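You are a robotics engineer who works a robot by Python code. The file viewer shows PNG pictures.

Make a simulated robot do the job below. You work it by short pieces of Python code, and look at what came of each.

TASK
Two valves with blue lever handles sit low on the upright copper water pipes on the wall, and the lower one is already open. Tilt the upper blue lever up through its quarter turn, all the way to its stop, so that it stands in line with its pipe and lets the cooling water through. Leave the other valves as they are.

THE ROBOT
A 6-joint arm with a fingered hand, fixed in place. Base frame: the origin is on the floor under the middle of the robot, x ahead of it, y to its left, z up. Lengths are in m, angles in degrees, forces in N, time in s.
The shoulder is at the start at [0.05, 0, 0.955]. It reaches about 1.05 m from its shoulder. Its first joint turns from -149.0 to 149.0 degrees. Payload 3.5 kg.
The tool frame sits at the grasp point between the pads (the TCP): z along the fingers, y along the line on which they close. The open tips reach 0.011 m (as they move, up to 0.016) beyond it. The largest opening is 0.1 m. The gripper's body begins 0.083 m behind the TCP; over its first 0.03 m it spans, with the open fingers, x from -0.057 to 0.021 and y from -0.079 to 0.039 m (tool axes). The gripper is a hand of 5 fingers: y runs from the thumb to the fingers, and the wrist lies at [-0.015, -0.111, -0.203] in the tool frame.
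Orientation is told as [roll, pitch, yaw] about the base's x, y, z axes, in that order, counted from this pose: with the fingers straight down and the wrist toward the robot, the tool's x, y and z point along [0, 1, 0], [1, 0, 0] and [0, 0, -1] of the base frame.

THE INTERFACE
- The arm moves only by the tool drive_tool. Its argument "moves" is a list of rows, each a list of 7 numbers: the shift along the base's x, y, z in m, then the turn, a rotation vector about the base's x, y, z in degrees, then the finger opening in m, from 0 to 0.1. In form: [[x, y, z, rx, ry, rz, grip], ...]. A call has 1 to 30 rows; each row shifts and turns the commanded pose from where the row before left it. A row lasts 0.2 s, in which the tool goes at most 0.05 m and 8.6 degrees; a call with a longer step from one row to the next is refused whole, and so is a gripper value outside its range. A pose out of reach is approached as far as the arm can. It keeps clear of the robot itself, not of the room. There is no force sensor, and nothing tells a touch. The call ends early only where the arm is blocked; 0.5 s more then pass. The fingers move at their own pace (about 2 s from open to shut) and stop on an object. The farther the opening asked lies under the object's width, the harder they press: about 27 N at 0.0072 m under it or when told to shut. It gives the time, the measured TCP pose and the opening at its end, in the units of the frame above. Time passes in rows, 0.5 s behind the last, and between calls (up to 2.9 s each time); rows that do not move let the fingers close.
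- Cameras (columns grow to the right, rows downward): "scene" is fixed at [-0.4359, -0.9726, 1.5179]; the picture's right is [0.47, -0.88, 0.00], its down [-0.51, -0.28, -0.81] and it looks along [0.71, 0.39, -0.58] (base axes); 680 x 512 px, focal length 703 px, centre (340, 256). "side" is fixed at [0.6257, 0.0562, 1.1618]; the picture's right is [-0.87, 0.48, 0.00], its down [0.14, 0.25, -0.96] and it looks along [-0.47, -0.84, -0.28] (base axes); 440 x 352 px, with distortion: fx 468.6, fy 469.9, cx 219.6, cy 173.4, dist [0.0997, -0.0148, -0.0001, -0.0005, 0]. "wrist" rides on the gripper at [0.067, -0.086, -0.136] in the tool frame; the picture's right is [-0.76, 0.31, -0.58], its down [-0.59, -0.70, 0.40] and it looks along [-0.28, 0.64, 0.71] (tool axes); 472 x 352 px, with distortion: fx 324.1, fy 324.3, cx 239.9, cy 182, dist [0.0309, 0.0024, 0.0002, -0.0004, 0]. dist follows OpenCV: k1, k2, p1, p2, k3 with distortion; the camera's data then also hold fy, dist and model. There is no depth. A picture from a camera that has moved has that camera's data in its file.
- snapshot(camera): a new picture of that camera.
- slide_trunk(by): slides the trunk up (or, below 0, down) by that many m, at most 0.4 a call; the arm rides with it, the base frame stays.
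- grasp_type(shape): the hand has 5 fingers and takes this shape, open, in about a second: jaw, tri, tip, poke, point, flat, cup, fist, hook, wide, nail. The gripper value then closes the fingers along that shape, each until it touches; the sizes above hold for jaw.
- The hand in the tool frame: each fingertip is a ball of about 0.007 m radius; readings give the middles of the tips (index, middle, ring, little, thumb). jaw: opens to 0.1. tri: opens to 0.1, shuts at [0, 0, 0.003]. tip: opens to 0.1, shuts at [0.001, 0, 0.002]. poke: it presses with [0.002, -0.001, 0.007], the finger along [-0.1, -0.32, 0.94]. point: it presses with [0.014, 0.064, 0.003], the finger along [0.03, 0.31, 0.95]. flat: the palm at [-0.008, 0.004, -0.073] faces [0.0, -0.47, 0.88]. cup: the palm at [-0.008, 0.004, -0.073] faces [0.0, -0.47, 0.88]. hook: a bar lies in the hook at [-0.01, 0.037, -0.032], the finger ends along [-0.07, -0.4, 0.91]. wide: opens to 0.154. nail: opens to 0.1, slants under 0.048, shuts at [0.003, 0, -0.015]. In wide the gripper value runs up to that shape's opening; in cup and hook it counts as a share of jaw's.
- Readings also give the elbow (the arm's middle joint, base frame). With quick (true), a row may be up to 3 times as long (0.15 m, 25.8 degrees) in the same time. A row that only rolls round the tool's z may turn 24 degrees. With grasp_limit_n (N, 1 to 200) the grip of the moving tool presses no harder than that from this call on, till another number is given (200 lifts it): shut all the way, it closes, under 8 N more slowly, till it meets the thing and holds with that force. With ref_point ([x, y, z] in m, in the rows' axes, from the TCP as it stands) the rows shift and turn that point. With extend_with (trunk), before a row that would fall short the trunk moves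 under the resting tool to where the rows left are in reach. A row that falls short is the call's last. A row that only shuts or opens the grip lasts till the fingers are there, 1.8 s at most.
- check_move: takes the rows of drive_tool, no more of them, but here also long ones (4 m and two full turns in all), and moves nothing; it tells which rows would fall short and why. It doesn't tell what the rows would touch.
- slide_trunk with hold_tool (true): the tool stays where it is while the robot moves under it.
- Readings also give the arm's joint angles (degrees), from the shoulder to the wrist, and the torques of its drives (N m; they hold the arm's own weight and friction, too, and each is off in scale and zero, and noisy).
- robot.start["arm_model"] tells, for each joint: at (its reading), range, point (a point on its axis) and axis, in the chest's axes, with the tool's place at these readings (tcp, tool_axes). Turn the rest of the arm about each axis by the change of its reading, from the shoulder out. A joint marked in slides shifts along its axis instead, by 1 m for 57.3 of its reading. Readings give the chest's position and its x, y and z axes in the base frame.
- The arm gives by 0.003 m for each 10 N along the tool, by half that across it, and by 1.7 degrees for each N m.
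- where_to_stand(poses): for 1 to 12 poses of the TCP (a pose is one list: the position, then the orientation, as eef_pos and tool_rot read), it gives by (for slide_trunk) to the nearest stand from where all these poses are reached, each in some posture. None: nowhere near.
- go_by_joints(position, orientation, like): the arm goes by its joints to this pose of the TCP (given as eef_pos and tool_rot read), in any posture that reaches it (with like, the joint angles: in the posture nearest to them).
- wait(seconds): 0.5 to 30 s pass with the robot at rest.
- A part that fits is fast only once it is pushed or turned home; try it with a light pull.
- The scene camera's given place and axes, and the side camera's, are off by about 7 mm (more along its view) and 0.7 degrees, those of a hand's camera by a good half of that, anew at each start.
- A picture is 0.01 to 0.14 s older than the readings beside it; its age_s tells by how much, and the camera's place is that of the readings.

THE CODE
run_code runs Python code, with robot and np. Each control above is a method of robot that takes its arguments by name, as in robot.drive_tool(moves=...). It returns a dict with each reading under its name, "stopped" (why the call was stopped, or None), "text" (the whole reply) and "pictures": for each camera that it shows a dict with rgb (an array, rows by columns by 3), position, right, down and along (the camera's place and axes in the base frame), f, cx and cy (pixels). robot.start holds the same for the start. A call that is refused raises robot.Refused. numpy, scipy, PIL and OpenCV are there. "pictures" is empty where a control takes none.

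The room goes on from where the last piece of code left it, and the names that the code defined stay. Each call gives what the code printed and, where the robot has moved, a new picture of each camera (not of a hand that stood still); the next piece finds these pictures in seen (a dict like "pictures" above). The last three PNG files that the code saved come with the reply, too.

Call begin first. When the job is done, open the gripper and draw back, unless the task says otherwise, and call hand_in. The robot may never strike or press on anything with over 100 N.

Request:
begin()

```text
The code runs in /workdir/runs/start0.
time_s: 0.0
eef_pos: [0.4724, -0.4006, 1.0161]
tool_rot: [0.0, 0.0, 0.0]
grip_width: 0.0996
shape: jaw
fingertips: [[0.0061, 0.0552, 0.0001], [-0.0103, 0.0567, 0.0043], [-0.0284, 0.0571, 0.0004], [-0.0428, 0.0527, -0.0205], [-0.0001, -0.0582, 0.0024]]
joint angles: [53.1, 117.1, 0.0, 5.9, 28.8, -92.4, -45.4]
joint torques: [-0.18, 20.55, 1.3, 11.58, 0.46, 0.4, -0.08]
elbow: [0.3121, -0.3405, 1.1786]
trunk travel left (down, up): [-0.45, 0.26]
chest position: [-0.0006, -0.0002, 0.9544]
chest axes: [[1.0, 0.0, -0.0002], [0.0, 1.0, 0.0003], [0.0002, -0.0003, 1.0]]
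at 0 s; pictures: scene, wrist, side
```

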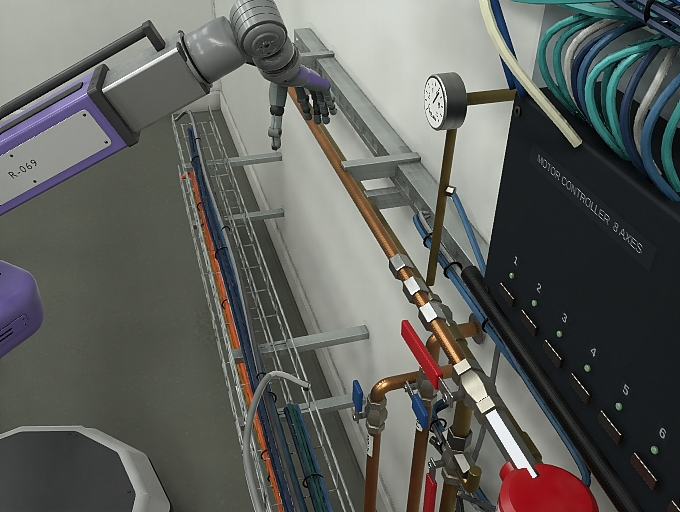

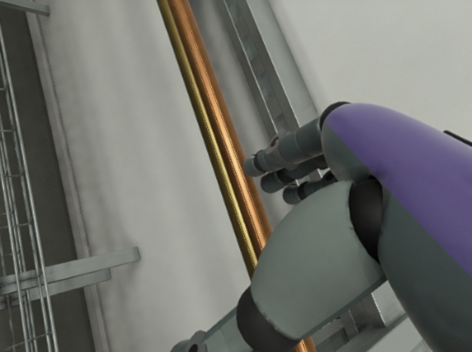

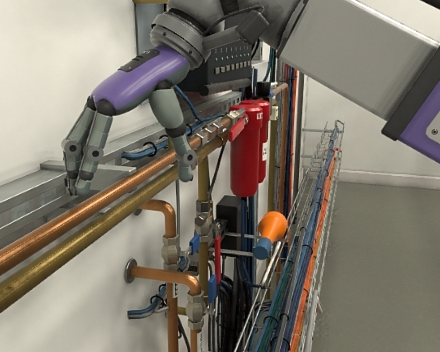

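```python
from PIL import Image
import cv2
for k,v in robot.start.items():
    if k!='pictures' and k!='text': print(k,v)
P=robot.start['pictures']
for k,v in P.items():
    print(k,{a:b for a,b in v.items() if a!='rgb'})
def crop(p,box,s,name):
    im=Image.fromarray(p['rgb']).crop(box); im=im.resize((im.width*s,im.height*s),Image.LANCZOS); im.save(name)
crop(P['scene'],(320,290,530,512),5,'a.png')
crop(P['side'],(110,160,300,352),5,'b.png')
```

```text
stopped None
time_s 0.0
eef_pos [0.4724, -0.4006, 1.0161]
tool_rot [0.0, 0.0, 0.0]
grip_width 0.0996
shape jaw
fingertips [[0.0061, 0.0552, 0.0001], [-0.0103, 0.0567, 0.0043], [-0.0284, 0.0571, 0.0004], [-0.0428, 0.0527, -0.0205], [-0.0001, -0.0582, 0.0024]]
joint angles [53.1, 117.1, 0.0, 5.9, 28.8, -92.4, -45.4]
joint torques [-0.18, 20.55, 1.3, 11.58, 0.46, 0.4, -0.08]
elbow [0.3121, -0.3405, 1.1786]
trunk travel left (down, up) [-0.45, 0.26]
chest position [-0.0006, -0.0002, 0.9544]
chest axes [[1.0, 0.0, -0.0002], [0.0, 1.0, 0.0003], [0.0002, -0.0003, 1.0]]
arm_model {'at': [53.08, 117.11, 0.0, 5.88, 28.78, -92.41, -45.43], 'range': [[-147.0, 147.0], [38.0, 138.0], [0.0, 0.0], [0.0, 19.0], [-164.0, 164.0], [-115.0, 115.0], [-172.0, 172.0]], 'point': [[0.0498, 0.0003, -0.1297], [0.0498, 0.0003, 0.0003], [0.2423, -0.2558, 0.1645], [0.3078, -0.3431, 0.2204], [0.3078, -0.3431, 0.2204], [0.3613, -0.4143, 0.266], [0.4004, -0.4143, 0.2141]], 'axis': [[0.0002, -0.0003, -1.0], [-0.7995, -0.6006, 0.0], [0.0, 0.0, 0.0], [0.5346, -0.7116, 0.456], [0.5346, -0.7116, 0.456], [-0.5689, -0.702, -0.4285], [0.6019, -0.0004, -0.7986]], 'slides': [False, False, False, True, False, False, False], 'tcp': [0.4725, -0.3994, 0.0631], 'tool_axes': [[0.0, 1.0, -0.0005], [1.0, 0.0, 0.0001], [0.0001, -0.0005, -1.0]]}
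scene {'position': array([-0.4359, -0.9726,  1.5179]), 'right': array([ 0.4747, -0.8802,  0.    ]), 'down': array([-0.5145, -0.2775, -0.8114]), 'along': array([ 0.7141,  0.3852, -0.5845]), 'f': 703.4, 'cx': 340.0, 'cy': 256.0, 'age_s': 0.074}
wrist {'position': array([ 0.3867, -0.333 ,  1.1525]), 'right': array([ 0.3069, -0.7575,  0.5762]), 'down': array([-0.7039, -0.5881, -0.3981]), 'along': array([ 0.6405, -0.2834, -0.7138]), 'f': 324.1, 'cx': 239.9, 'cy': 182.0, 'fy': 324.3, 'dist': array([ 0.0309,  0.0024,  0.0002, -0.0004,  0.    ]), 'model': 'radial', 'age_s': 0.041}
side {'position': array([0.6257, 0.0562, 1.1618]), 'right': array([-0.8746,  0.4848,  0.    ]), 'down': array([ 0.136 ,  0.2454, -0.9598]), 'along': array([-0.4653, -0.8395, -0.2805]), 'f': 468.6, 'cx': 219.6, 'cy': 173.4, 'fy': 469.9, 'dist': array([ 0.0997, -0.0148, -0.0001, -0.0005,  0.    ]), 'model': 'radial', 'age_s': 0.084}
at 0 s; pictures: a.png, b.png
```

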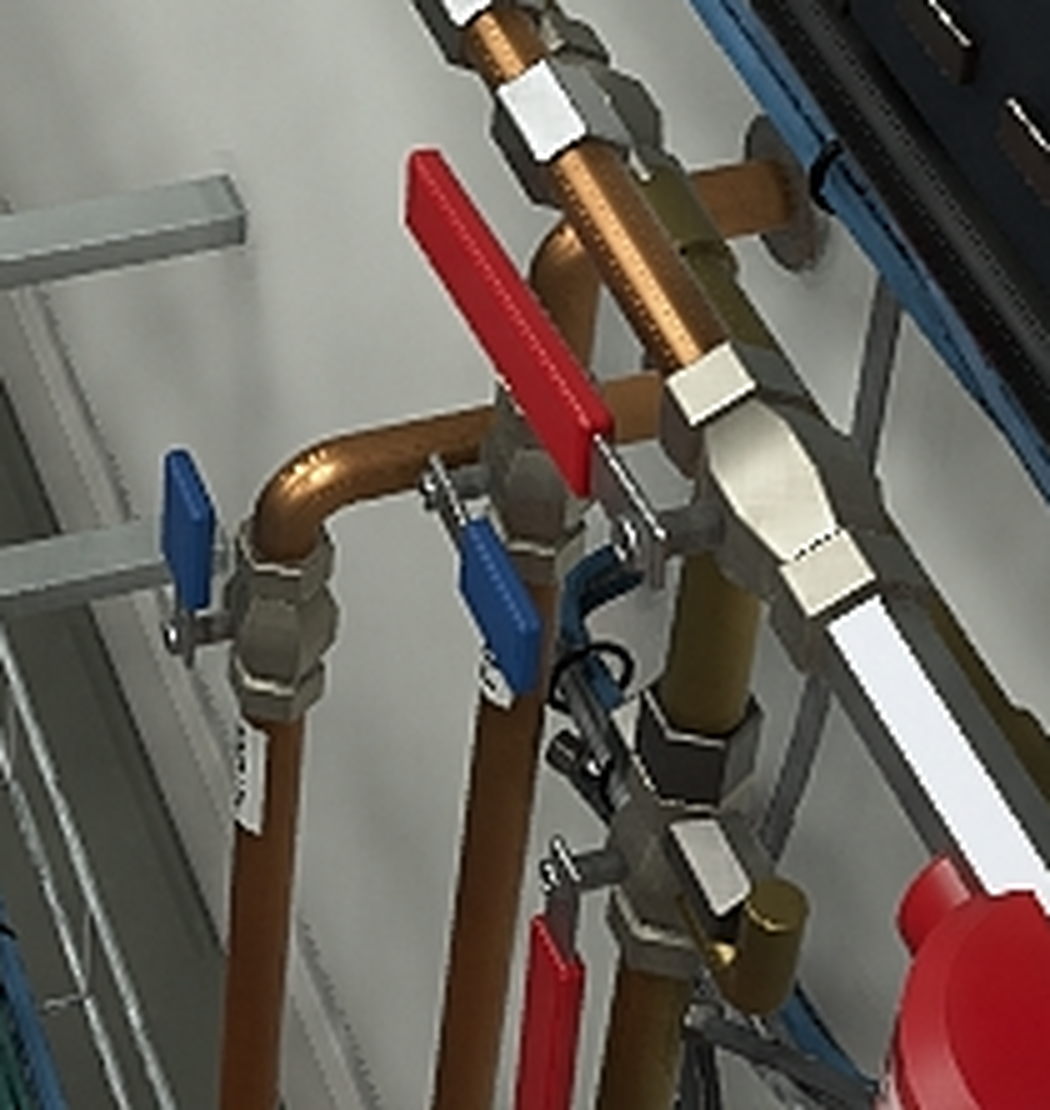

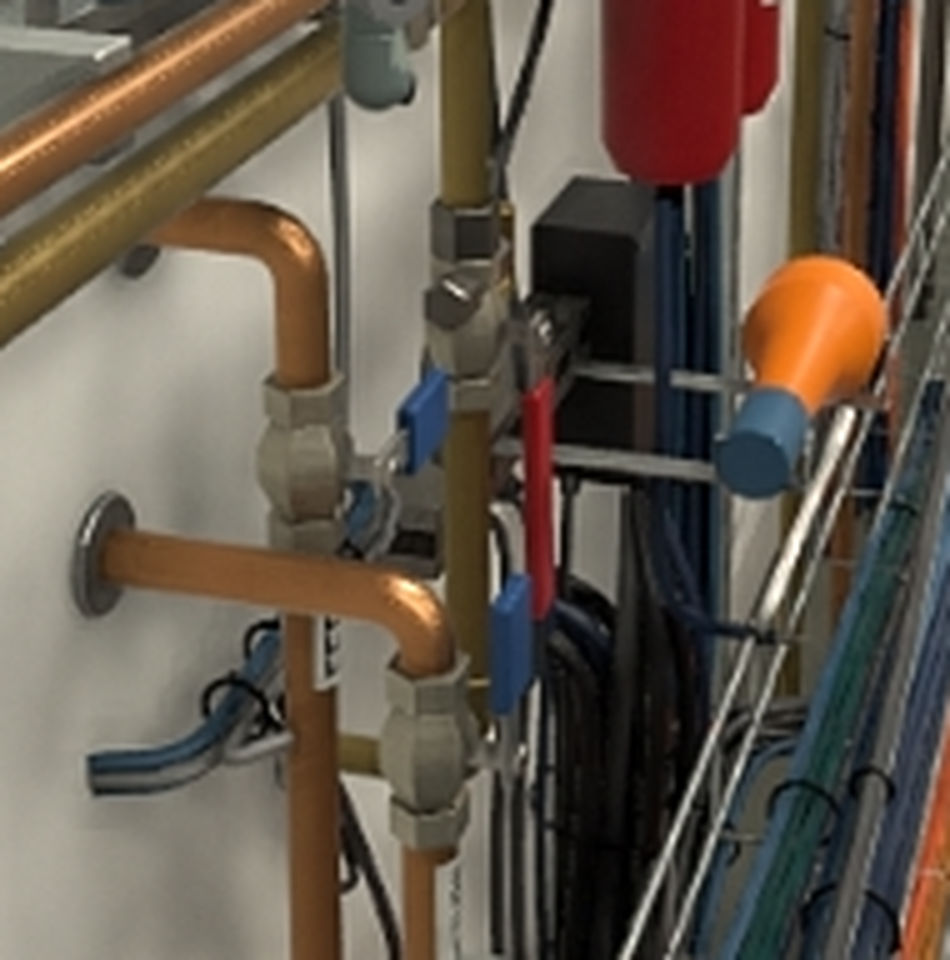

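```python
def Kd(p):
    K=np.array([[p['f'],0,p['cx']],[0,p.get('fy',p['f']),p['cy']],[0,0,1.]])
    d=np.array(p.get('dist',np.zeros(5)),float)
    return K,d
def Rc(p): return np.array([p['right'],p['down'],p['along']],float)
def ray(p,uv):
    K,d=Kd(p)
    n=cv2.undistortPoints(np.array([[uv]],float),K,d)[0,0]
    v=Rc(p).T@np.array([n[0],n[1],1]); return np.array(p['position'],float),v/np.linalg.norm(v)
def tri(*obs):
    A=np.zeros((3,3));b=np.zeros(3);rs=[ray(p,uv) for p,uv in obs]
    for o,v in rs:
        M=np.eye(3)-np.outer(v,v);A+=M;b+=M@o
    x=np.linalg.solve(A,b)
    return x.round(4),[round(float(np.linalg.norm(np.cross(x-o,v))),4) for o,v in rs]
def proj(p,X):
    K,d=Kd(p); X=np.atleast_2d(X)
    c=(X-np.array(p['position']))@Rc(p).T
    return cv2.projectPoints(c,np.zeros(3),np.zeros(3),K,d)[0][:,0]
S=P['scene'];D=P['side']
sc=lambda x,y:(320+x/5-.5,290+y/5-.5)
sd=lambda x,y:(110+x/5-.5,160+y/5-.5)
for n,a,b in [('up pivot',(433,487),(395,462)),('up body',(530,490),(303,465)),('up tip top',(528,625),(440,370)),('up blue start top',(475,522),(408,410)),
 ('low pivot',(180,632),(508,755)),('low body',(283,620),(428,752)),('low tip',(178,455),(515,580)),('low blue start',(195,605),(508,708)),
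 ('red low pivot',(555,872),(540,325)),('up elbow',(555,250),(295,240)),('low elbow',(295,485),(420,610))]:
    print(n,tri((S,sc(*a)),(D,sd(*b))))
crop(S,(150,230,420,512),4,'a.png')
crop(D,(150,60,400,352),4,'b.png')
```

```text
up pivot (array([ 0.2635, -0.713 ,  0.7495]), [0.0061, 0.0061])
up body (array([ 0.2885, -0.7379,  0.7413]), [0.0103, 0.0103])
up tip top (array([ 0.2187, -0.762 ,  0.7602]), [0.0067, 0.0067])
up blue start top (array([ 0.2476, -0.7331,  0.76  ]), [0.0065, 0.0065])
low pivot (array([ 0.2514, -0.6376,  0.6575]), [0.0077, 0.0077])
low body (array([ 0.2746, -0.6619,  0.6528]), [0.0067, 0.0067])
low tip (array([ 0.2523, -0.6335,  0.7334]), [0.0059, 0.0059])
low blue start (array([ 0.2495, -0.6429,  0.6743]), [0.0069, 0.0069])
red low pivot (array([ 0.1494, -0.7998,  0.753 ]), [0.007, 0.007])
up elbow (array([ 0.2904, -0.7366,  0.8372]), [0.0098, 0.0098])
low elbow (array([ 0.2769, -0.6628,  0.7131]), [0.0066, 0.0066])
at 0 s; pictures: a.png, b.png
```

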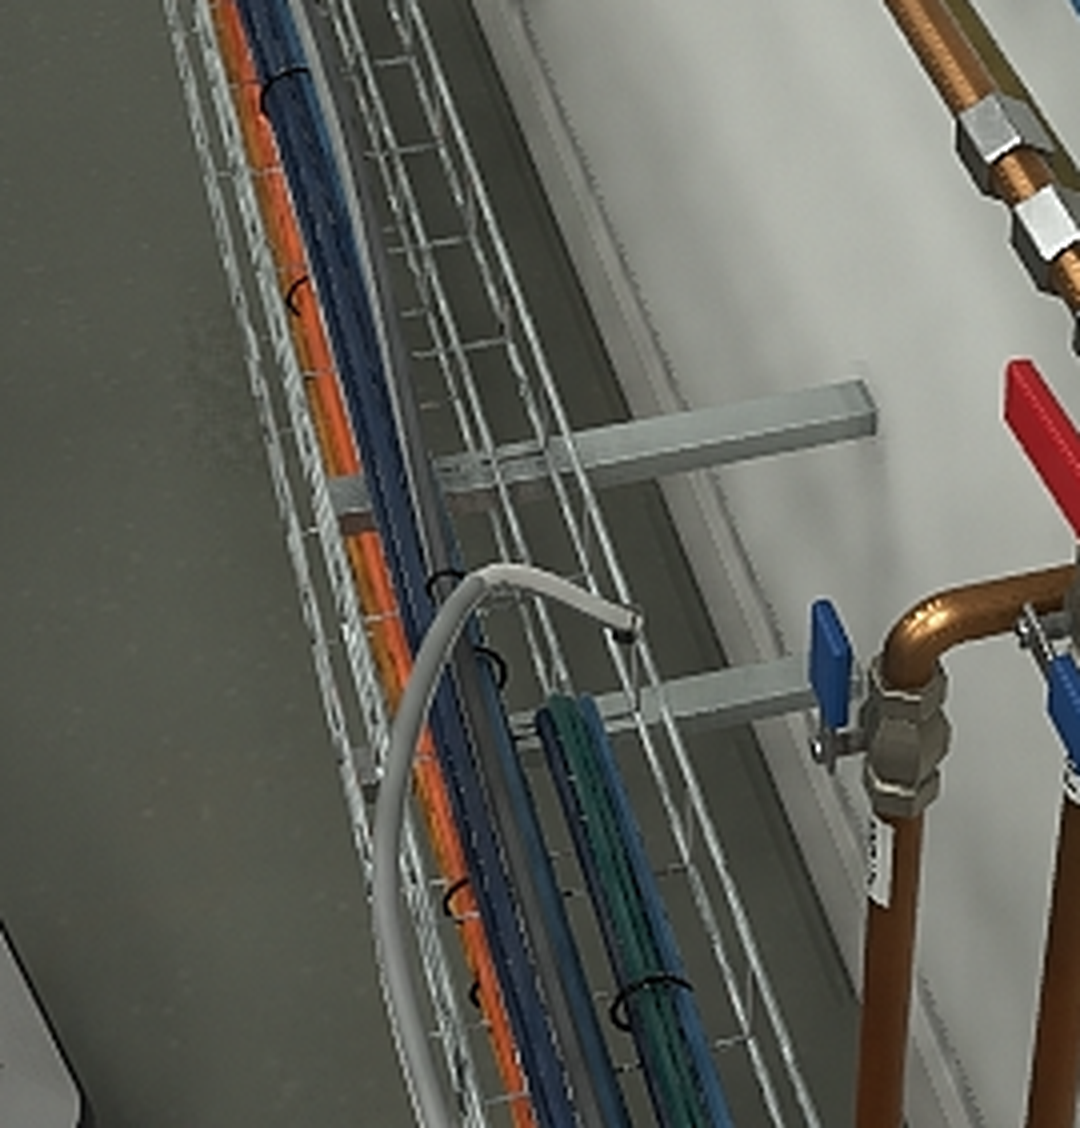

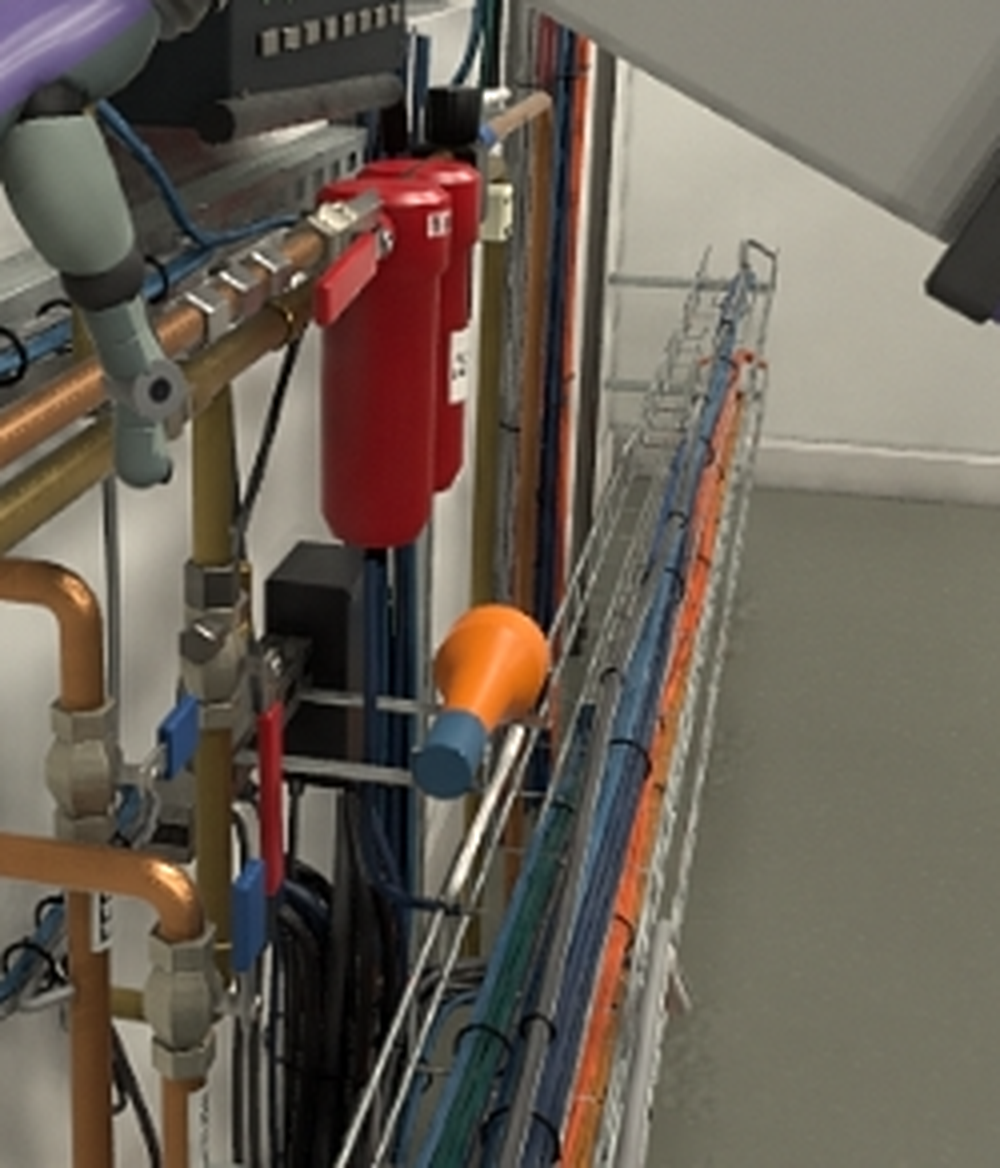

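```python
def plane(p,a,b):
    o,v=ray(p,a);_,w=ray(p,b);n=np.cross(v,w);return o,n/np.linalg.norm(n)
def hdir(p,a,b):
    o,n=plane(p,a,b);d=np.cross(n,[0,0,1]);d/=np.linalg.norm(d);return d,np.degrees(np.arctan2(d[1],d[0]))%180
print(hdir(S,(305,110),(455,354)))
print(hdir(D,(0,259),(190,145)))
print(hdir(S,(230+0,230),(351,508)))
print(hdir(S,(150+435/4,230+468/4),(150+860/4,230+385/4)))
print(hdir(S,(150+410/4,230+0/4),(150+818/4,230+1125/4)))
W=P['wrist']
print(hdir(W,(178,0),(262,240)))
s4=lambda x,y:(150+x/4-.5,230+y/4-.5)
d4=lambda x,y:(150+x/4-.5,60+y/4-.5)
print('red tip',tri((S,sc(422,180)),(D,d4(322,305))))
print('red piv',tri((S,sc(628,540)),(D,d4(385,238))))
print('nut',tri((S,sc(555,130)),(D,d4(268,272))))
print('nut',tri((S,(401,267)),(D,d4(205,312))))
print('flange up',tri((S,sc(790,190)),(D,sd(135,225))))
print('thumb',tri((S,(276,144)),(D,(185.5,176))), np.array([0.4724-.0582,-0.4006,1.0161-.0024]))
print(proj(S,[0.4724-.0582,-0.4006,1.0161-.0024]),proj(D,[0.4724-.0582,-0.4006,1.0161-.0024]))
```

```text
(array([ 0.70908156,  0.70512647, -0.        ]), np.float64(44.839762412050234))
(array([ 0.72063791,  0.69331162, -0.        ]), np.float64(43.8928271798651))
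(array([ 0.66186054,  0.74962699, -0.        ]), np.float64(48.55807668600828))
(array([-0.70168181,  0.71249045,  0.        ]), np.float64(134.56209221186006))
(array([ 0.70526983,  0.70893897, -0.        ]), np.float64(45.14865283773832))
(array([ 0.70716706,  0.70704649, -0.        ]), np.float64(44.99511520652803))
red tip (array([ 0.1544, -0.7437,  0.9672]), [0.0041, 0.0041])
red piv (array([ 0.0607, -0.8322,  0.9796]), [0.0052, 0.0052])
nut (array([ 0.1712, -0.7695,  0.9809]), [0.0043, 0.0043])
nut (array([ 0.2427, -0.6993,  0.9804]), [0.0043, 0.0043])
flange up (array([ 0.3411, -0.7859,  0.8384]), [0.0062, 0.0062])
thumb (array([ 0.4117, -0.4026,  1.0089]), [0.0038, 0.0038]) [ 0.4142 -0.4006  1.0137]
[[277.35639577 138.77756259]] [[186.92364832 174.552778  ]]
at 0 s; pictures: none, as the robot has not moved
```

```python
U=np.array([1,1,0])/2**.5; N=np.array([-1,1,0])/2**.5; Z=np.array([0,0,1.])
B=np.array([U,N,Z])
w=lambda X:(B@np.array(X)).round(4)
bw=lambda q:B.T@np.array(q,float)
def hit(p,uv,ax,val):
    o,v=ray(p,uv);o=B@o;v=B@v;t=(val-o[ax])/v[ax];return (o+t*v).round(4)
print('bracket up',hit(S,s4(860,385),1,-0.797),'bracket low',hit(S,s4(830,655),1,-0.797))
zb=hit(S,s4(860,385),1,-0.797)[2]
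print('bracket end',hit(S,s4(330,480),2,zb))
for z in (zb,zb+.05): print(z,'inner rail',hit(S,s4(640,625),2,z),'outer',hit(S,s4(335,620),2,z),hit(D,d4(345,1160),2,z),hit(D,d4(660,1160),2,z))
for n in (-.6,-.55,-.5,-.45): print('orange',hit(D,d4(443,765),1,n),hit(D,d4(492,660),1,n), 'cable', hit(S,s4(495,572),1,n),hit(S,s4(630,625),1,n))
print(w([0.4724,-0.4006,1.0161]))
r=robot.grasp_type(shape='point');print(r['text'])
a=robot.snapshot(camera='side')['pictures']['side'];b=robot.snapshot(camera='scene')['pictures']['scene'];c=robot.snapshot(camera='wrist')['pictures']['wrist']
r=robot.grasp_type(shape='poke');print(r['text'])
a2=robot.snapshot(camera='side')['pictures']['side'];b2=robot.snapshot(camera='scene')['pictures']['scene'];c2=robot.snapshot(camera='wrist')['pictures']['wrist']
def cr(p,box,s):
    im=Image.fromarray(p['rgb']).crop(box); return np.array(im.resize((int(im.width*s),int(im.height*s)),Image.LANCZOS))
Image.fromarray(np.vstack([np.hstack([cr(a,(30,20,230,220),3),cr(b,(220,20,370,170),4)]),np.hstack([cr(a2,(30,20,230,220),3),cr(b2,(220,20,370,170),4)])])).save('a.png')
Image.fromarray(np.hstack([c['rgb'],c2['rgb']])).save('b.png')
```

```text
bracket up [ 0.196  -0.797   0.4044] bracket low [ 0.2416 -0.797   0.1273]
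bracket end [ 0.2053 -0.4811  0.4044]
0.4044 inner rail [ 0.0452 -0.6223  0.4044] outer [ 0.096  -0.4654  0.4044] [-0.5098 -0.6449  0.4044] [-0.5664 -0.4559  0.4044]
0.45439999999999997 inner rail [-0.0016 -0.6114  0.4544] outer [ 0.0469 -0.4616  0.4544] [-0.4443 -0.6289  0.4544] [-0.4972 -0.4524  0.4544]
orange [-0.5725 -0.6     0.6498] [-0.7508 -0.6     0.6488] cable [ 0.382  -0.6     0.1262] [-0.0287 -0.6     0.4849]
orange [-0.3052 -0.55    0.7796] [-0.4383 -0.55    0.7788] cable [ 0.0695 -0.55    0.4418] [-0.248  -0.55    0.7191]
orange [-0.038  -0.5     0.9093] [-0.1259 -0.5     0.9088] cable [-0.2429 -0.5     0.7574] [-0.4673 -0.5     0.9534]
orange [ 0.2293 -0.45    1.0391] [ 0.1866 -0.45    1.0388] cable [-0.5554 -0.45    1.0729] [-0.6867 -0.45    1.1876]
[ 0.0508 -0.6173  1.0161]
time_s: 1.6
eef_pos: [0.4723, -0.4007, 1.0161]
tool_rot: [0.0, 0.0, 0.0]
grip_width: 0.0
shape: point
fingertips: [[0.0139, 0.0662, -0.005], [-0.0098, -0.0165, -0.0381], [-0.0236, -0.0216, -0.0427], [-0.0359, -0.0182, -0.0466], [0.0194, 0.0324, -0.0239]]
joint angles: [53.1, 117.1, 0.0, 5.9, 28.8, -92.4, -45.4]
joint torques: [-0.64, 20.88, 1.3, 12.44, 0.48, 0.38, -0.07]
elbow: [0.3079, -0.3417, 1.1753]
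trunk travel left (down, up): [-0.45, 0.26]
chest position: [-0.0006, -0.0002, 0.9544]
chest axes: [[1.0, 0.0, -0.0002], [0.0, 1.0, 0.0003], [0.0002, -0.0003, 1.0]]
time_s: 3.2
eef_pos: [0.4723, -0.4007, 1.0161]
tool_rot: [0.0, 0.0, 0.0]
grip_width: 0.0
shape: poke
fingertips: [[0.0018, 0.007, 0.002], [-0.0089, -0.008, -0.0243], [-0.024, -0.0148, -0.0373], [-0.0362, -0.0118, -0.0411], [0.0105, 0.0026, -0.0375]]
joint angles: [53.1, 117.1, 0.0, 5.9, 28.8, -92.4, -45.4]
joint torques: [-0.52, 20.86, 1.41, 12.21, 0.4, 0.38, -0.12]
elbow: [0.3079, -0.3417, 1.1753]
trunk travel left (down, up): [-0.45, 0.26]
chest position: [-0.0006, -0.0002, 0.9544]
chest axes: [[1.0, 0.0, -0.0002], [0.0, 1.0, 0.0003], [0.0002, -0.0003, 1.0]]
at 3 s; pictures: scene, wrist, side, a.png, b.png
```

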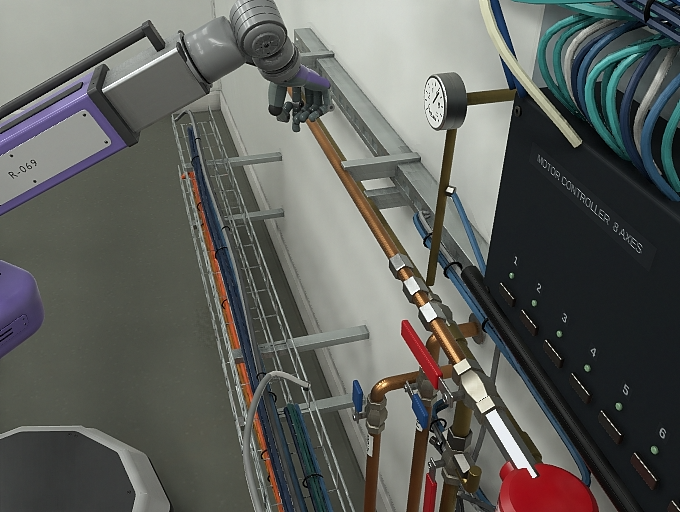

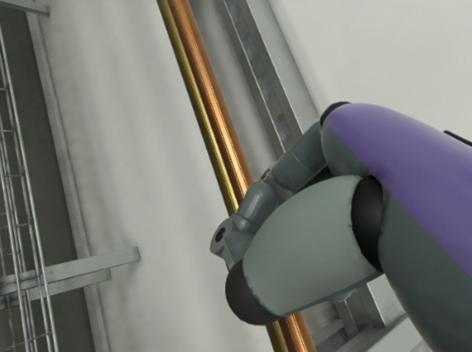

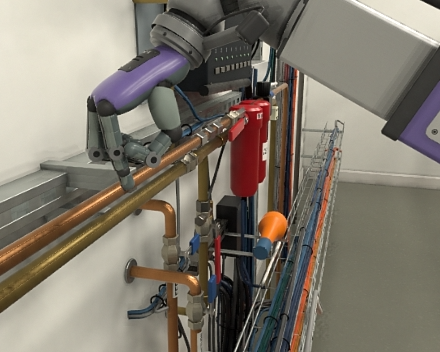

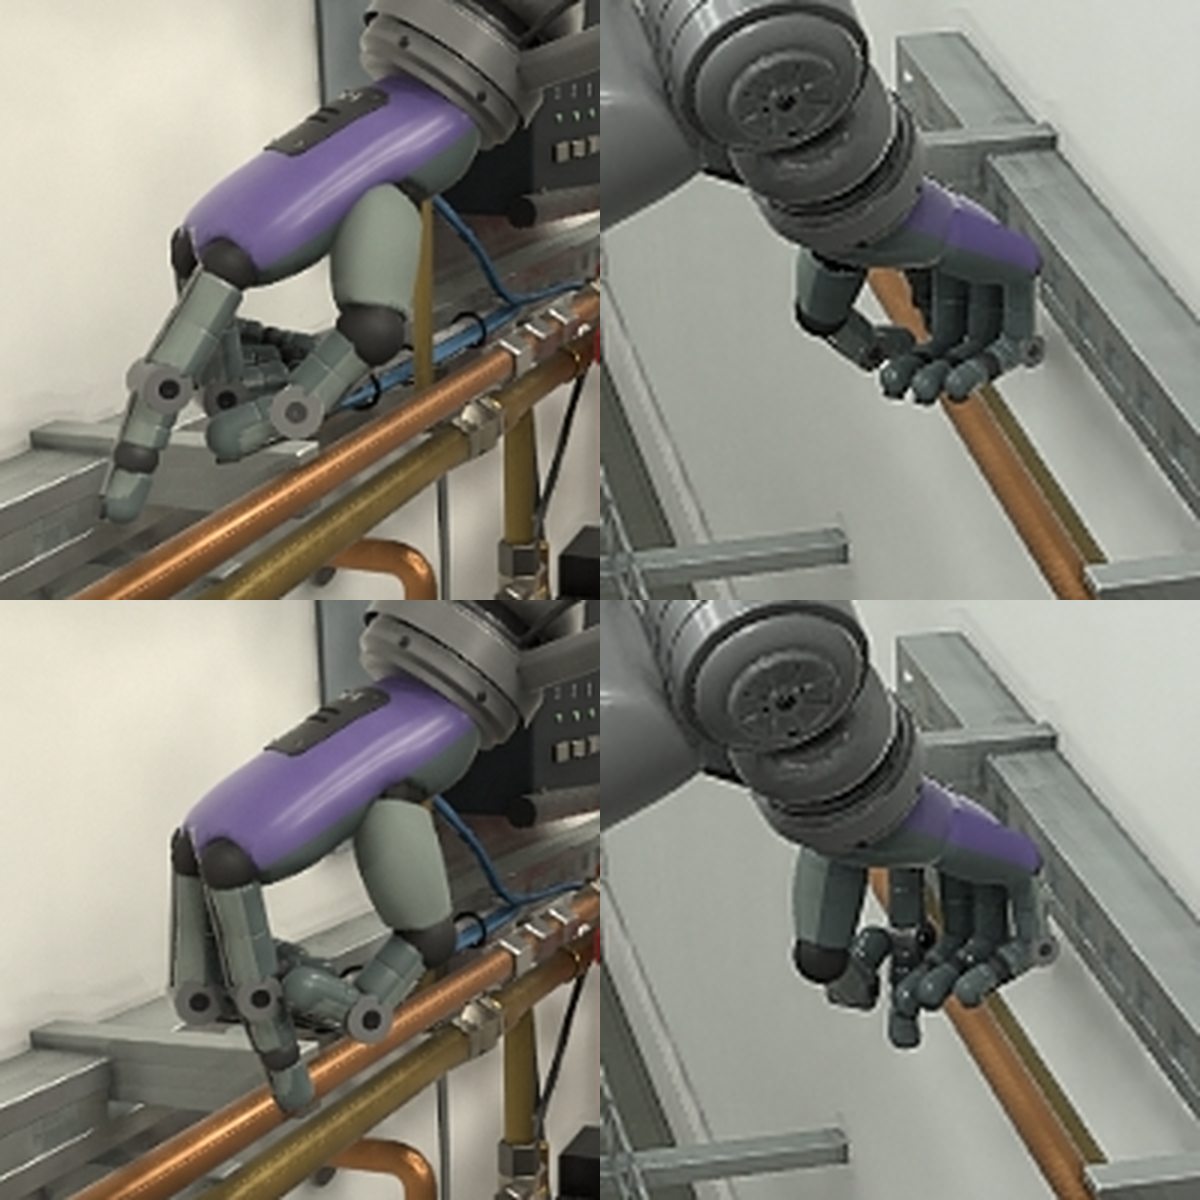

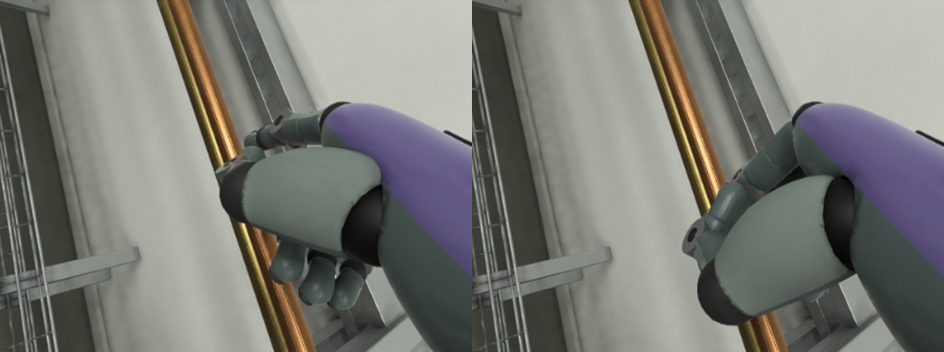

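```python
from scipy.spatial.transform import Rotation as Ro
from scipy.optimize import least_squares
AM=robot.start['arm_model']
R0=np.array([[0,1,0],[1,0,0],[0,0,-1.]]).T
def rot2R(rpy): return Ro.from_euler('xyz',rpy,degrees=True).as_matrix()@R0
def R2rot(R): return Ro.from_matrix(R@R0.T).as_euler('xyz',degrees=True)
def fk(q,chest=np.array([-0.0006,-0.0002,0.9544]),full=False):
    R=np.eye(3);t=np.zeros(3);pts=[];axs=[]
    for i in range(7):
        ax=np.array(AM['axis'][i]);pt=np.array(AM['point'][i]);d=np.radians(q[i]-AM['at'][i])
        pts.append(R@pt+t+chest);axs.append(R@ax)
        if np.linalg.norm(ax)<.5: continue
        ax=ax/np.linalg.norm(ax)
        if AM['slides'][i]: t=t+R@ax*d
        else:
            Ri=Ro.from_rotvec(ax*d).as_matrix(); t=t+R@(pt-Ri@pt); R=R@Ri
    p=R@np.array(AM['tcp'])+t+chest; Rt=R@np.array(AM['tool_axes']).T
    return (p,Rt,np.array(pts),np.array(axs)) if full else (p,Rt)
def ik(p,R,q0,chest=np.array([-0.0006,-0.0002,0.9544])):
    idx=[0,1,3,4,5,6]
    def f(x):
        q=np.zeros(7);q[idx]=x;pp,RR=fk(q,chest)
        return np.r_[(pp-p)*5,Ro.from_matrix(RR@R.T).as_rotvec()]
    s=least_squares(f,np.array(q0,float)[idx]);q=np.zeros(7);q[idx]=s.x;return q.round(1),round(s.cost,6)
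HT=np.array([[1,0,0],[0,.799,-.602],[0,.602,.799]]);HT/=np.linalg.norm(HT,axis=1)[:,None]
def handR(yaw,pitch,roll):
    # hand axis toward wall; yaw>0 points left(+u), pitch>0 points down; roll 0 palm down, 90 handshake, 180 palm up
    a=-N*np.cos(np.radians(yaw))+U*np.sin(np.radians(yaw)); x=np.cross(Z,a)
    a=a*np.cos(np.radians(pitch))-Z*np.sin(np.radians(pitch)); b=np.cross(a,x)
    Rr=Ro.from_rotvec(a*np.radians(roll)).as_matrix()
    return np.array([Rr@x,Rr@b,a]).T@HT
TIP=np.array([0.0139,0.0662,-0.005])
q=robot.start['joint angles']
for tip,o in [((-0.2,-0.55,1.0),(15,30,20)),((-0.35,-0.58,0.88),(10,15,45)),((-0.35,-0.58,0.83),(10,10,90)),((-0.375,-0.6,0.76),(10,5,135)),((-0.375,-0.7,0.73),(10,5,180)),((-0.37,-0.7,0.78),(10,5,135)),((-0.335,-0.7,0.81),(10,5,100))]:
    R=handR(*o);p=bw(tip)-R@TIP
    q,c=ik(p,R,q);print(tip,o,q,c,w(fk(q,full=True)[2][5]),'cam',w(p+R@[0.067,-0.086,-0.136]),w(R@[-0.28,0.64,0.71]))
for X in ([-0.5725,-0.6,0.6498],[-0.44,-0.575,0.715],[-0.75,-0.6,0.65]): print(proj(S,bw(X)))
```

```text
(-0.2, -0.55, 1.0) (15, 30, 20) [ 93.2 109.5   0.   -1.6  52.1 -78.4 -39.2] 0.0 [-0.2829 -0.3187  1.1057] cam [-0.1845 -0.3585  1.0791] [-0.0706 -0.8639 -0.4907]
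(-0.35, -0.58, 0.88) (10, 15, 45) [101.8  85.4   0.    2.4  75.6 -66.4 -43.4] 0.0 [-0.4005 -0.3196  0.913 ] cam [-0.3159 -0.3835  0.9379] [-0.0999 -0.9151 -0.3804]
(-0.35, -0.58, 0.83) (10, 10, 90) [100.6  77.8   0.    1.5  84.7 -64.3  -8.8] 0.0 [-0.3734 -0.3143  0.8478] cam [-0.3399 -0.3914  0.9164] [ 0.0718 -0.8902 -0.4411]
(-0.375, -0.6, 0.76) (10, 5, 135) [ 99.6  71.1   0.    3.7  93.5 -64.3  26.5] 0.0 [-0.3852 -0.3333  0.7784] cam [-0.4151 -0.4146  0.8446] [ 0.2974 -0.888  -0.3393]
(-0.375, -0.7, 0.73) (10, 5, 180) [ 91.7  73.    0.    7.6  95.2 -56.7  72.9] 0.0 [-0.3916 -0.4366  0.7757] cam [-0.4606 -0.5204  0.7897] [ 0.4392 -0.8783 -0.1666]
(-0.37, -0.7, 0.78) (10, 5, 135) [ 91.1  74.8   0.    6.7  94.2 -56.   30.1] 0.0 [-0.3803 -0.4342  0.7983] cam [-0.4101 -0.5146  0.8646] [ 0.2974 -0.888  -0.3393]
(-0.335, -0.7, 0.81) (10, 5, 100) [ 89.3  75.3   0.    5.5  94.4 -54.2  -4.5] 0.0 [-0.3543 -0.4335  0.8087] cam [-0.3357 -0.5069  0.8866] [ 0.1268 -0.9151 -0.3722]
[[411.16679601 596.88601999]]
[[360.71385736 484.31398663]]
[[472.02245558 752.77753814]]
at 3 s; pictures: none, as the robot has not moved
```

```python
last=r
def cur():
    return np.array(last['eef_pos']),rot2R(last['tool_rot'])
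CMD=list(cur())
def rows_to(wps,step=0.03,ang=6,grip=0.0,start=None):
    p,R=start if start is not None else CMD
    rows=[];poses=[]
    for p1,R1 in wps:
        rv=Ro.from_matrix(R1@R.T).as_rotvec(degrees=True)
        n=max(1,int(np.ceil(max(np.linalg.norm(p1-p)/step,np.linalg.norm(rv)/ang))))
        for i in range(n):
            rows.append([*((p1-p)/n).tolist(),*(rv/n).tolist(),grip])
            poses.append((p+(p1-p)*(i+1)/n,Ro.from_rotvec(rv*(i+1)/n,degrees=True).as_matrix()@R))
        p,R=p1,R1
    return rows,poses
def tp(tip,o):
    R=handR(*o);return bw(tip)-R@TIP,R
def show(r):
    p=np.array(r['eef_pos']);R=rot2R(r['tool_rot'])
    print('t',r['time_s'],'stopped',r['stopped'],'tip',w(p+R@np.array(r['fingertips'][0])),'idx',r['fingertips'][0],'\n q',r['joint angles'],'tq',r['joint torques'],'chest',r['chest position'])
    print(' err',w(p-CMD[0]),Ro.from_matrix(R@CMD[1].T).as_rotvec(degrees=True).round(2))
def go(wps,**k):
    global last,CMD
    rows,poses=rows_to(wps,**k)
    for i in range(0,len(rows),30):
        last=robot.drive_tool(moves=rows[i:i+30]);CMD=list(poses[min(i+29,len(rows)-1)])
        if last['stopped']:
            print(last['text']);CMD=list(cur());break
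    show(last);return last
p0,Ra=cur()
wps=[(p0+bw([-0.02,0.05,0.04]),Ra),tp((-0.15,-0.58,1.04),(25,40,10)),tp((-0.30,-0.58,0.95),(15,25,30)),tp((-0.33,-0.57,0.87),(5,10,60))]
rows,poses=rows_to(wps);q=last['joint angles']
for p,R in poses:
    q,c=ik(p,R,q);print(w(p+R@TIP),q,c)
print(len(rows));print(robot.check_move(moves=rows)['text'])
```

```text
[ 0.1006 -0.6376  1.0344] [ 54.1 118.8   0.    5.5  29.3 -94.4 -45.4] 0.0
[ 0.0939 -0.621   1.0478] [ 55.2 120.7   0.    5.1  29.8 -96.5 -45.3] 0.0
[ 0.0873 -0.6043  1.0611] [ 56.4 122.7   0.    4.8  30.5 -98.7 -45.1] 0.0
[ 0.0584 -0.602   1.0586] [ 60.1 122.4   0.    4.2  32.2 -97.7 -44.9] 0.0
[ 0.0292 -0.5995  1.0561] [ 63.8 121.9   0.    3.7  33.9 -96.6 -44.8] 0.0
[-1.0000e-04 -5.9680e-01  1.0536e+00] [ 67.5 121.3   0.    3.2  35.7 -95.6 -44.7] 0.0
[-0.0297 -0.5939  1.051 ] [ 71.2 120.6   0.    2.9  37.4 -94.5 -44.6] 0.0
[-0.0595 -0.5908  1.0484] [ 74.8 119.8   0.    2.6  39.1 -93.5 -44.5] 0.0
[-0.0895 -0.5874  1.0457] [ 78.4 118.9   0.    2.5  40.8 -92.4 -44.4] 0.0
[-0.1197 -0.5838  1.0429] [ 81.8 117.8   0.    2.4  42.5 -91.3 -44.3] 0.0
[-0.15 -0.58  1.04] [ 85.1 116.7   0.    2.4  44.  -90.1 -44.1] 0.0
[-0.1745 -0.5809  1.0258] [ 87.9 113.8   0.    2.1  46.9 -87.4 -43.8] 0.0
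[-0.1993 -0.5815  1.0113] [ 90.4 110.8   0.    2.   49.8 -84.8 -43.5] 0.0
[-0.2243 -0.5817  0.9964] [ 92.8 107.7   0.    1.9  52.6 -82.2 -43.3] 0.0
[-0.2494 -0.5815  0.9813] [ 95.  104.6   0.    1.9  55.4 -79.7 -43.1] 0.0
[-0.2747 -0.5809  0.9658] [ 97.  101.5   0.    2.   58.3 -77.2 -43. ] 0.0
[-0.3  -0.58  0.95] [ 98.8  98.5   0.    2.2  61.1 -74.8 -42.8] 0.0
[-0.3045 -0.5793  0.9399] [ 99.2  96.1   0.    1.8  64.  -72.6 -41.2] 0.0
[-0.309  -0.5784  0.9294] [ 99.6  93.7   0.    1.4  67.  -70.4 -39.6] 0.0
[-0.3134 -0.5772  0.9184] [ 99.9  91.2   0.    1.   70.  -68.2 -38.3] 0.0
[-0.3178 -0.5757  0.907 ] [100.1  88.7   0.    0.6  73.2 -65.9 -37.1] 0.0
[-0.3221 -0.574   0.8951] [100.2  86.2   0.    0.3  76.5 -63.6 -36.1] 0.0
[-0.3261 -0.5721  0.8828] [ 1.001e+02  8.360e+01  0.000e+00 -1.000e-01  8.000e+01 -6.130e+01
 -3.520e+01] 0.0
[-0.33 -0.57  0.87] [ 99.9  80.9   0.   -0.4  83.7 -59.  -34.6] 0.0
24
would fall short: row 23, 24 (row 23: joint 3 at its end (1 is at the shoulder); short by 0.006 m and 3.0 degrees; the last pose is in reach with the trunk moved by 0.05 m; with extend_with the robot looks for a place from which the rows are in reach)
fingertips at the last pose, as now bent (base frame): [[0.167, -0.583, 0.841], [0.138, -0.57, 0.839], [0.119, -0.567, 0.83], [0.111, -0.571, 0.822], [0.136, -0.573, 0.864]]
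at 3 s; pictures: scene, wrist, side
```

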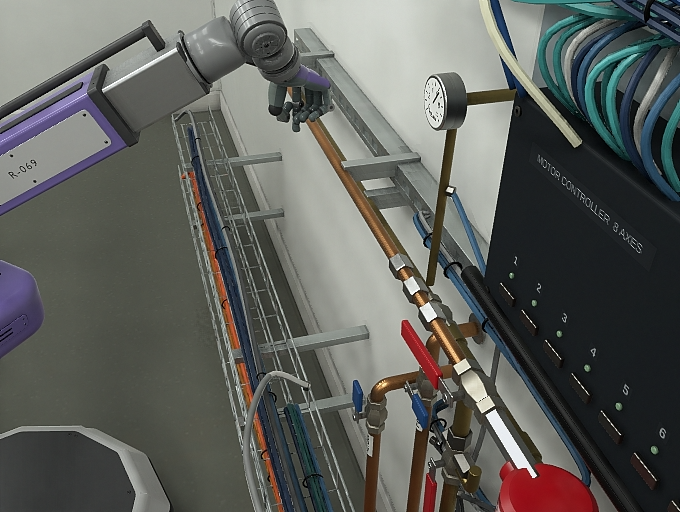

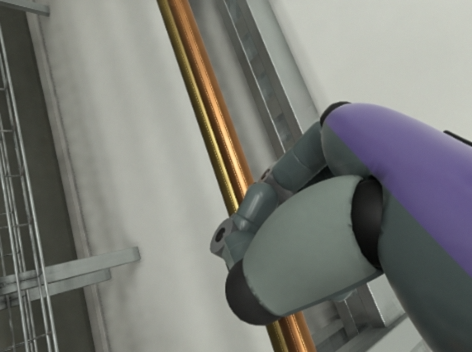

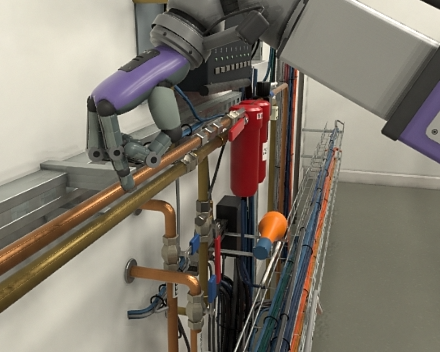

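```python
go(wps[:3])
last=robot.grasp_type(shape='point');show(last)
```

```text
t 7.8 stopped None tip [-0.2952 -0.5255  0.9199] idx [0.0029, 0.0017, -0.0001] 
 q [98.6, 99.0, 0.0, 2.2, 60.8, -74.9, -42.2] tq [-1.05, 20.47, 1.23, 3.63, 0.81, 0.26, -0.07] chest [0.0002, -0.0011, 0.9553]
 err [ 0.0016 -0.0021  0.0029] [ 0.18  0.04 -0.09]
t 9.3 stopped None tip [-0.2986 -0.5819  0.9523] idx [0.0138, 0.0658, -0.0048] 
 q [98.6, 99.0, 0.0, 2.2, 60.8, -74.9, -42.2] tq [-0.43, 20.64, 1.49, 3.77, 0.84, 0.23, -0.13] chest [0.0002, -0.0012, 0.9553]
 err [ 0.0015 -0.0021  0.0028] [ 0.18  0.04 -0.09]
at 9 s; pictures: scene, wrist, side
```

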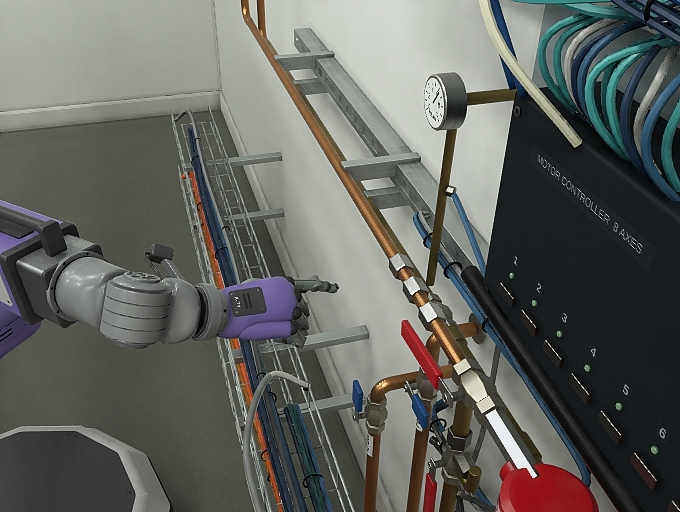

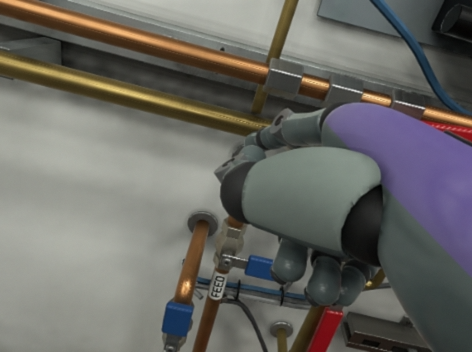

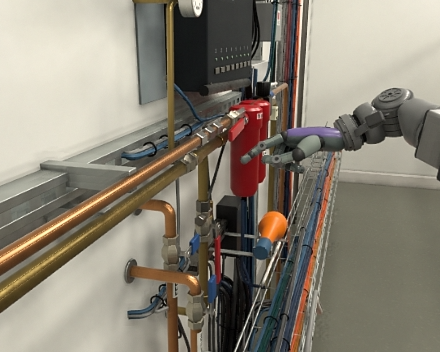

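```python
V=[dict(seen)]; LOG=[(last,dict(seen))]
W0=seen['wrist'];p_,R_=cur()
camP=R_.T@(W0['position']-p_);camR=Rc(W0)@R_
def wcam(p,R):
    c=dict(W0);M=camR@R.T;c.update(position=p+R@camP,right=M[0],down=M[1],along=M[2]);return c
pts=np.array([bw([-0.318,-0.69,0.75]),bw([-0.39,-0.69,0.75]),bw([-0.318,-0.69,0.82]),bw([-0.273,-0.629,0.735]),bw([-0.46,-0.671,0.753])])
print(proj(W0,pts).round())
q=last['joint angles']
for tip,o in [((-0.42,-0.59,0.82),(10,20,45)),((-0.42,-0.59,0.78),(10,15,90)),((-0.38,-0.59,0.76),(10,20,90)),((-0.36,-0.59,0.76),(10,15,135)),((-0.375,-0.6,0.73),(10,5,180)),((-0.375,-0.7,0.73),(10,5,180))]:
    p,R=tp(tip,o);print(tip,o,ik(p,R,q),proj(wcam(p,R),pts).round().tolist())
```

```text
[[230. 265.]
 [286. 278.]
 [244. 219.]
 [181. 305.]
 [345. 301.]]
(-0.42, -0.59, 0.82) (10, 20, 45) (array([104.4,  82.4,   0. ,   6.4,  71.4, -68.1, -45.3]), np.float64(0.0)) [[135.0, 181.0], [209.0, 176.0], [122.0, 110.0], [69.0, 236.0], [282.0, 177.0]]
(-0.42, -0.59, 0.78) (10, 15, 90) (array([103.6,  76.5,   0. ,   5.5,  79.3, -66.2,  -8.3]), np.float64(0.0)) [[165.0, 211.0], [214.0, 156.0], [102.0, 171.0], [156.0, 294.0], [270.0, 102.0]]
(-0.38, -0.59, 0.76) (10, 20, 90) (array([100.9,  76. ,   0. ,   3.7,  74.4, -62.9,  -5.9]), np.float64(0.0)) [[169.0, 163.0], [221.0, 104.0], [102.0, 114.0], [163.0, 244.0], [283.0, 45.0]]
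(-0.36, -0.59, 0.76) (10, 15, 135) (array([ 98.8,  75.4,   0. ,   2.1,  80.6, -61.4,  36.3]), np.float64(0.0)) [[206.0, 172.0], [201.0, 93.0], [130.0, 185.0], [256.0, 235.0], [203.0, -2.0]]
(-0.375, -0.6, 0.73) (10, 5, 180) (array([ 99.7,  71.1,   0. ,   4.2,  93.5, -64.5,  71.4]), np.float64(0.0)) [[238.0, 194.0], [180.0, 148.0], [194.0, 257.0], [316.0, 222.0], [108.0, 90.0]]
(-0.375, -0.7, 0.73) (10, 5, 180) (array([ 91.7,  73. ,   0. ,   7.6,  95.2, -56.7,  72.9]), np.float64(0.0)) [[303.0, 219.0], [229.0, 155.0], [245.0, 309.0], [430.0, 264.0], [130.0, 64.0]]
at 9 s; pictures: none, as the robot has not moved
```

```python
go([tp((-0.33,-0.58,0.88),(10,22,40)),tp((-0.39,-0.59,0.82),(10,20,45))])
```

```text
t 11.1 stopped None tip [-0.386  -0.5865  0.817 ] idx [0.0138, 0.0621, -0.0027] 
 q [102.8, 82.0, 0.0, 4.9, 71.7, -66.6, -45.0] tq [-1.46, 22.09, 1.07, -3.28, 0.8, 0.1, -0.04] chest [0.0001, -0.0013, 0.9553]
 err [0.0013 0.0012 0.0001] [ 0.23 -0.19 -0.05]
at 11 s; pictures: scene, wrist, side
```

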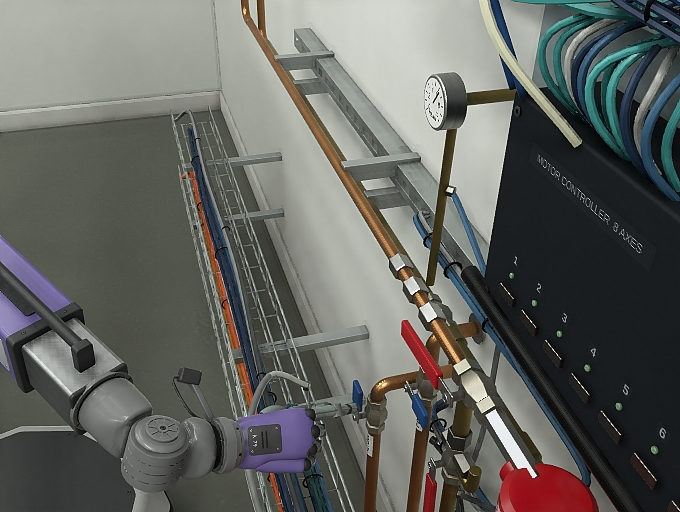

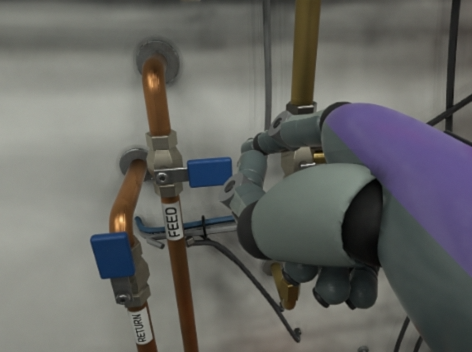

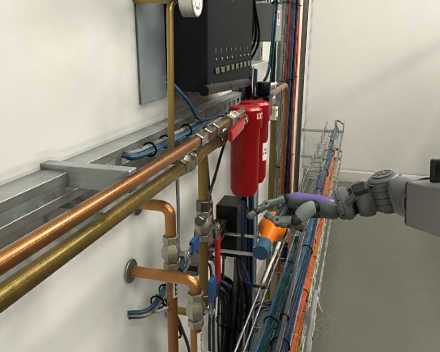

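```python
LOG.append((last,dict(seen)))
def snap():
    return {c:robot.snapshot(camera=c)['pictures'][c] for c in ('wrist','scene','side')}
go([tp((-0.36,-0.585,0.80),(10,15,100))]);last=robot.wait(seconds=0.5);LOG.append((last,snap()))
go([tp((-0.385,-0.59,0.77),(10,8,150))]);last=robot.wait(seconds=0.5);LOG.append((last,snap()))
Image.fromarray(cr(LOG[1][1]['wrist'],(70,110,270,330),5)).save('a.png')
Image.fromarray(cr(LOG[2][1]['wrist'],(70,70,270,290),5)).save('b.png')
Image.fromarray(cr(LOG[3][1]['wrist'],(100,90,320,310),5)).save('c.png')
```

```text
t 13.5 stopped None tip [-0.3547 -0.5845  0.8029] idx [0.0138, 0.0621, -0.0027] 
 q [100.1, 77.9, 0.0, 1.9, 79.0, -63.1, 3.9] tq [-0.97, 19.99, 1.64, -6.17, 0.79, -0.02, -0.26] chest [0.0002, -0.0011, 0.9553]
 err [ 0.0009 -0.0007  0.002 ] [-0.04 -0.04 -0.05]
t 16.2 stopped None tip [-0.381  -0.5889  0.7758] idx [0.0138, 0.0621, -0.0027] 
 q [100.8, 74.8, 0.0, 3.2, 88.3, -64.7, 46.5] tq [-0.83, 20.09, 1.45, -8.49, 0.77, -0.2, -0.11] chest [0.0002, -0.0012, 0.9553]
 err [0.0018 0.0007 0.0016] [-0.28  0.1   0.05]
at 17 s; pictures: scene, wrist, side, a.png, b.png, c.png
```

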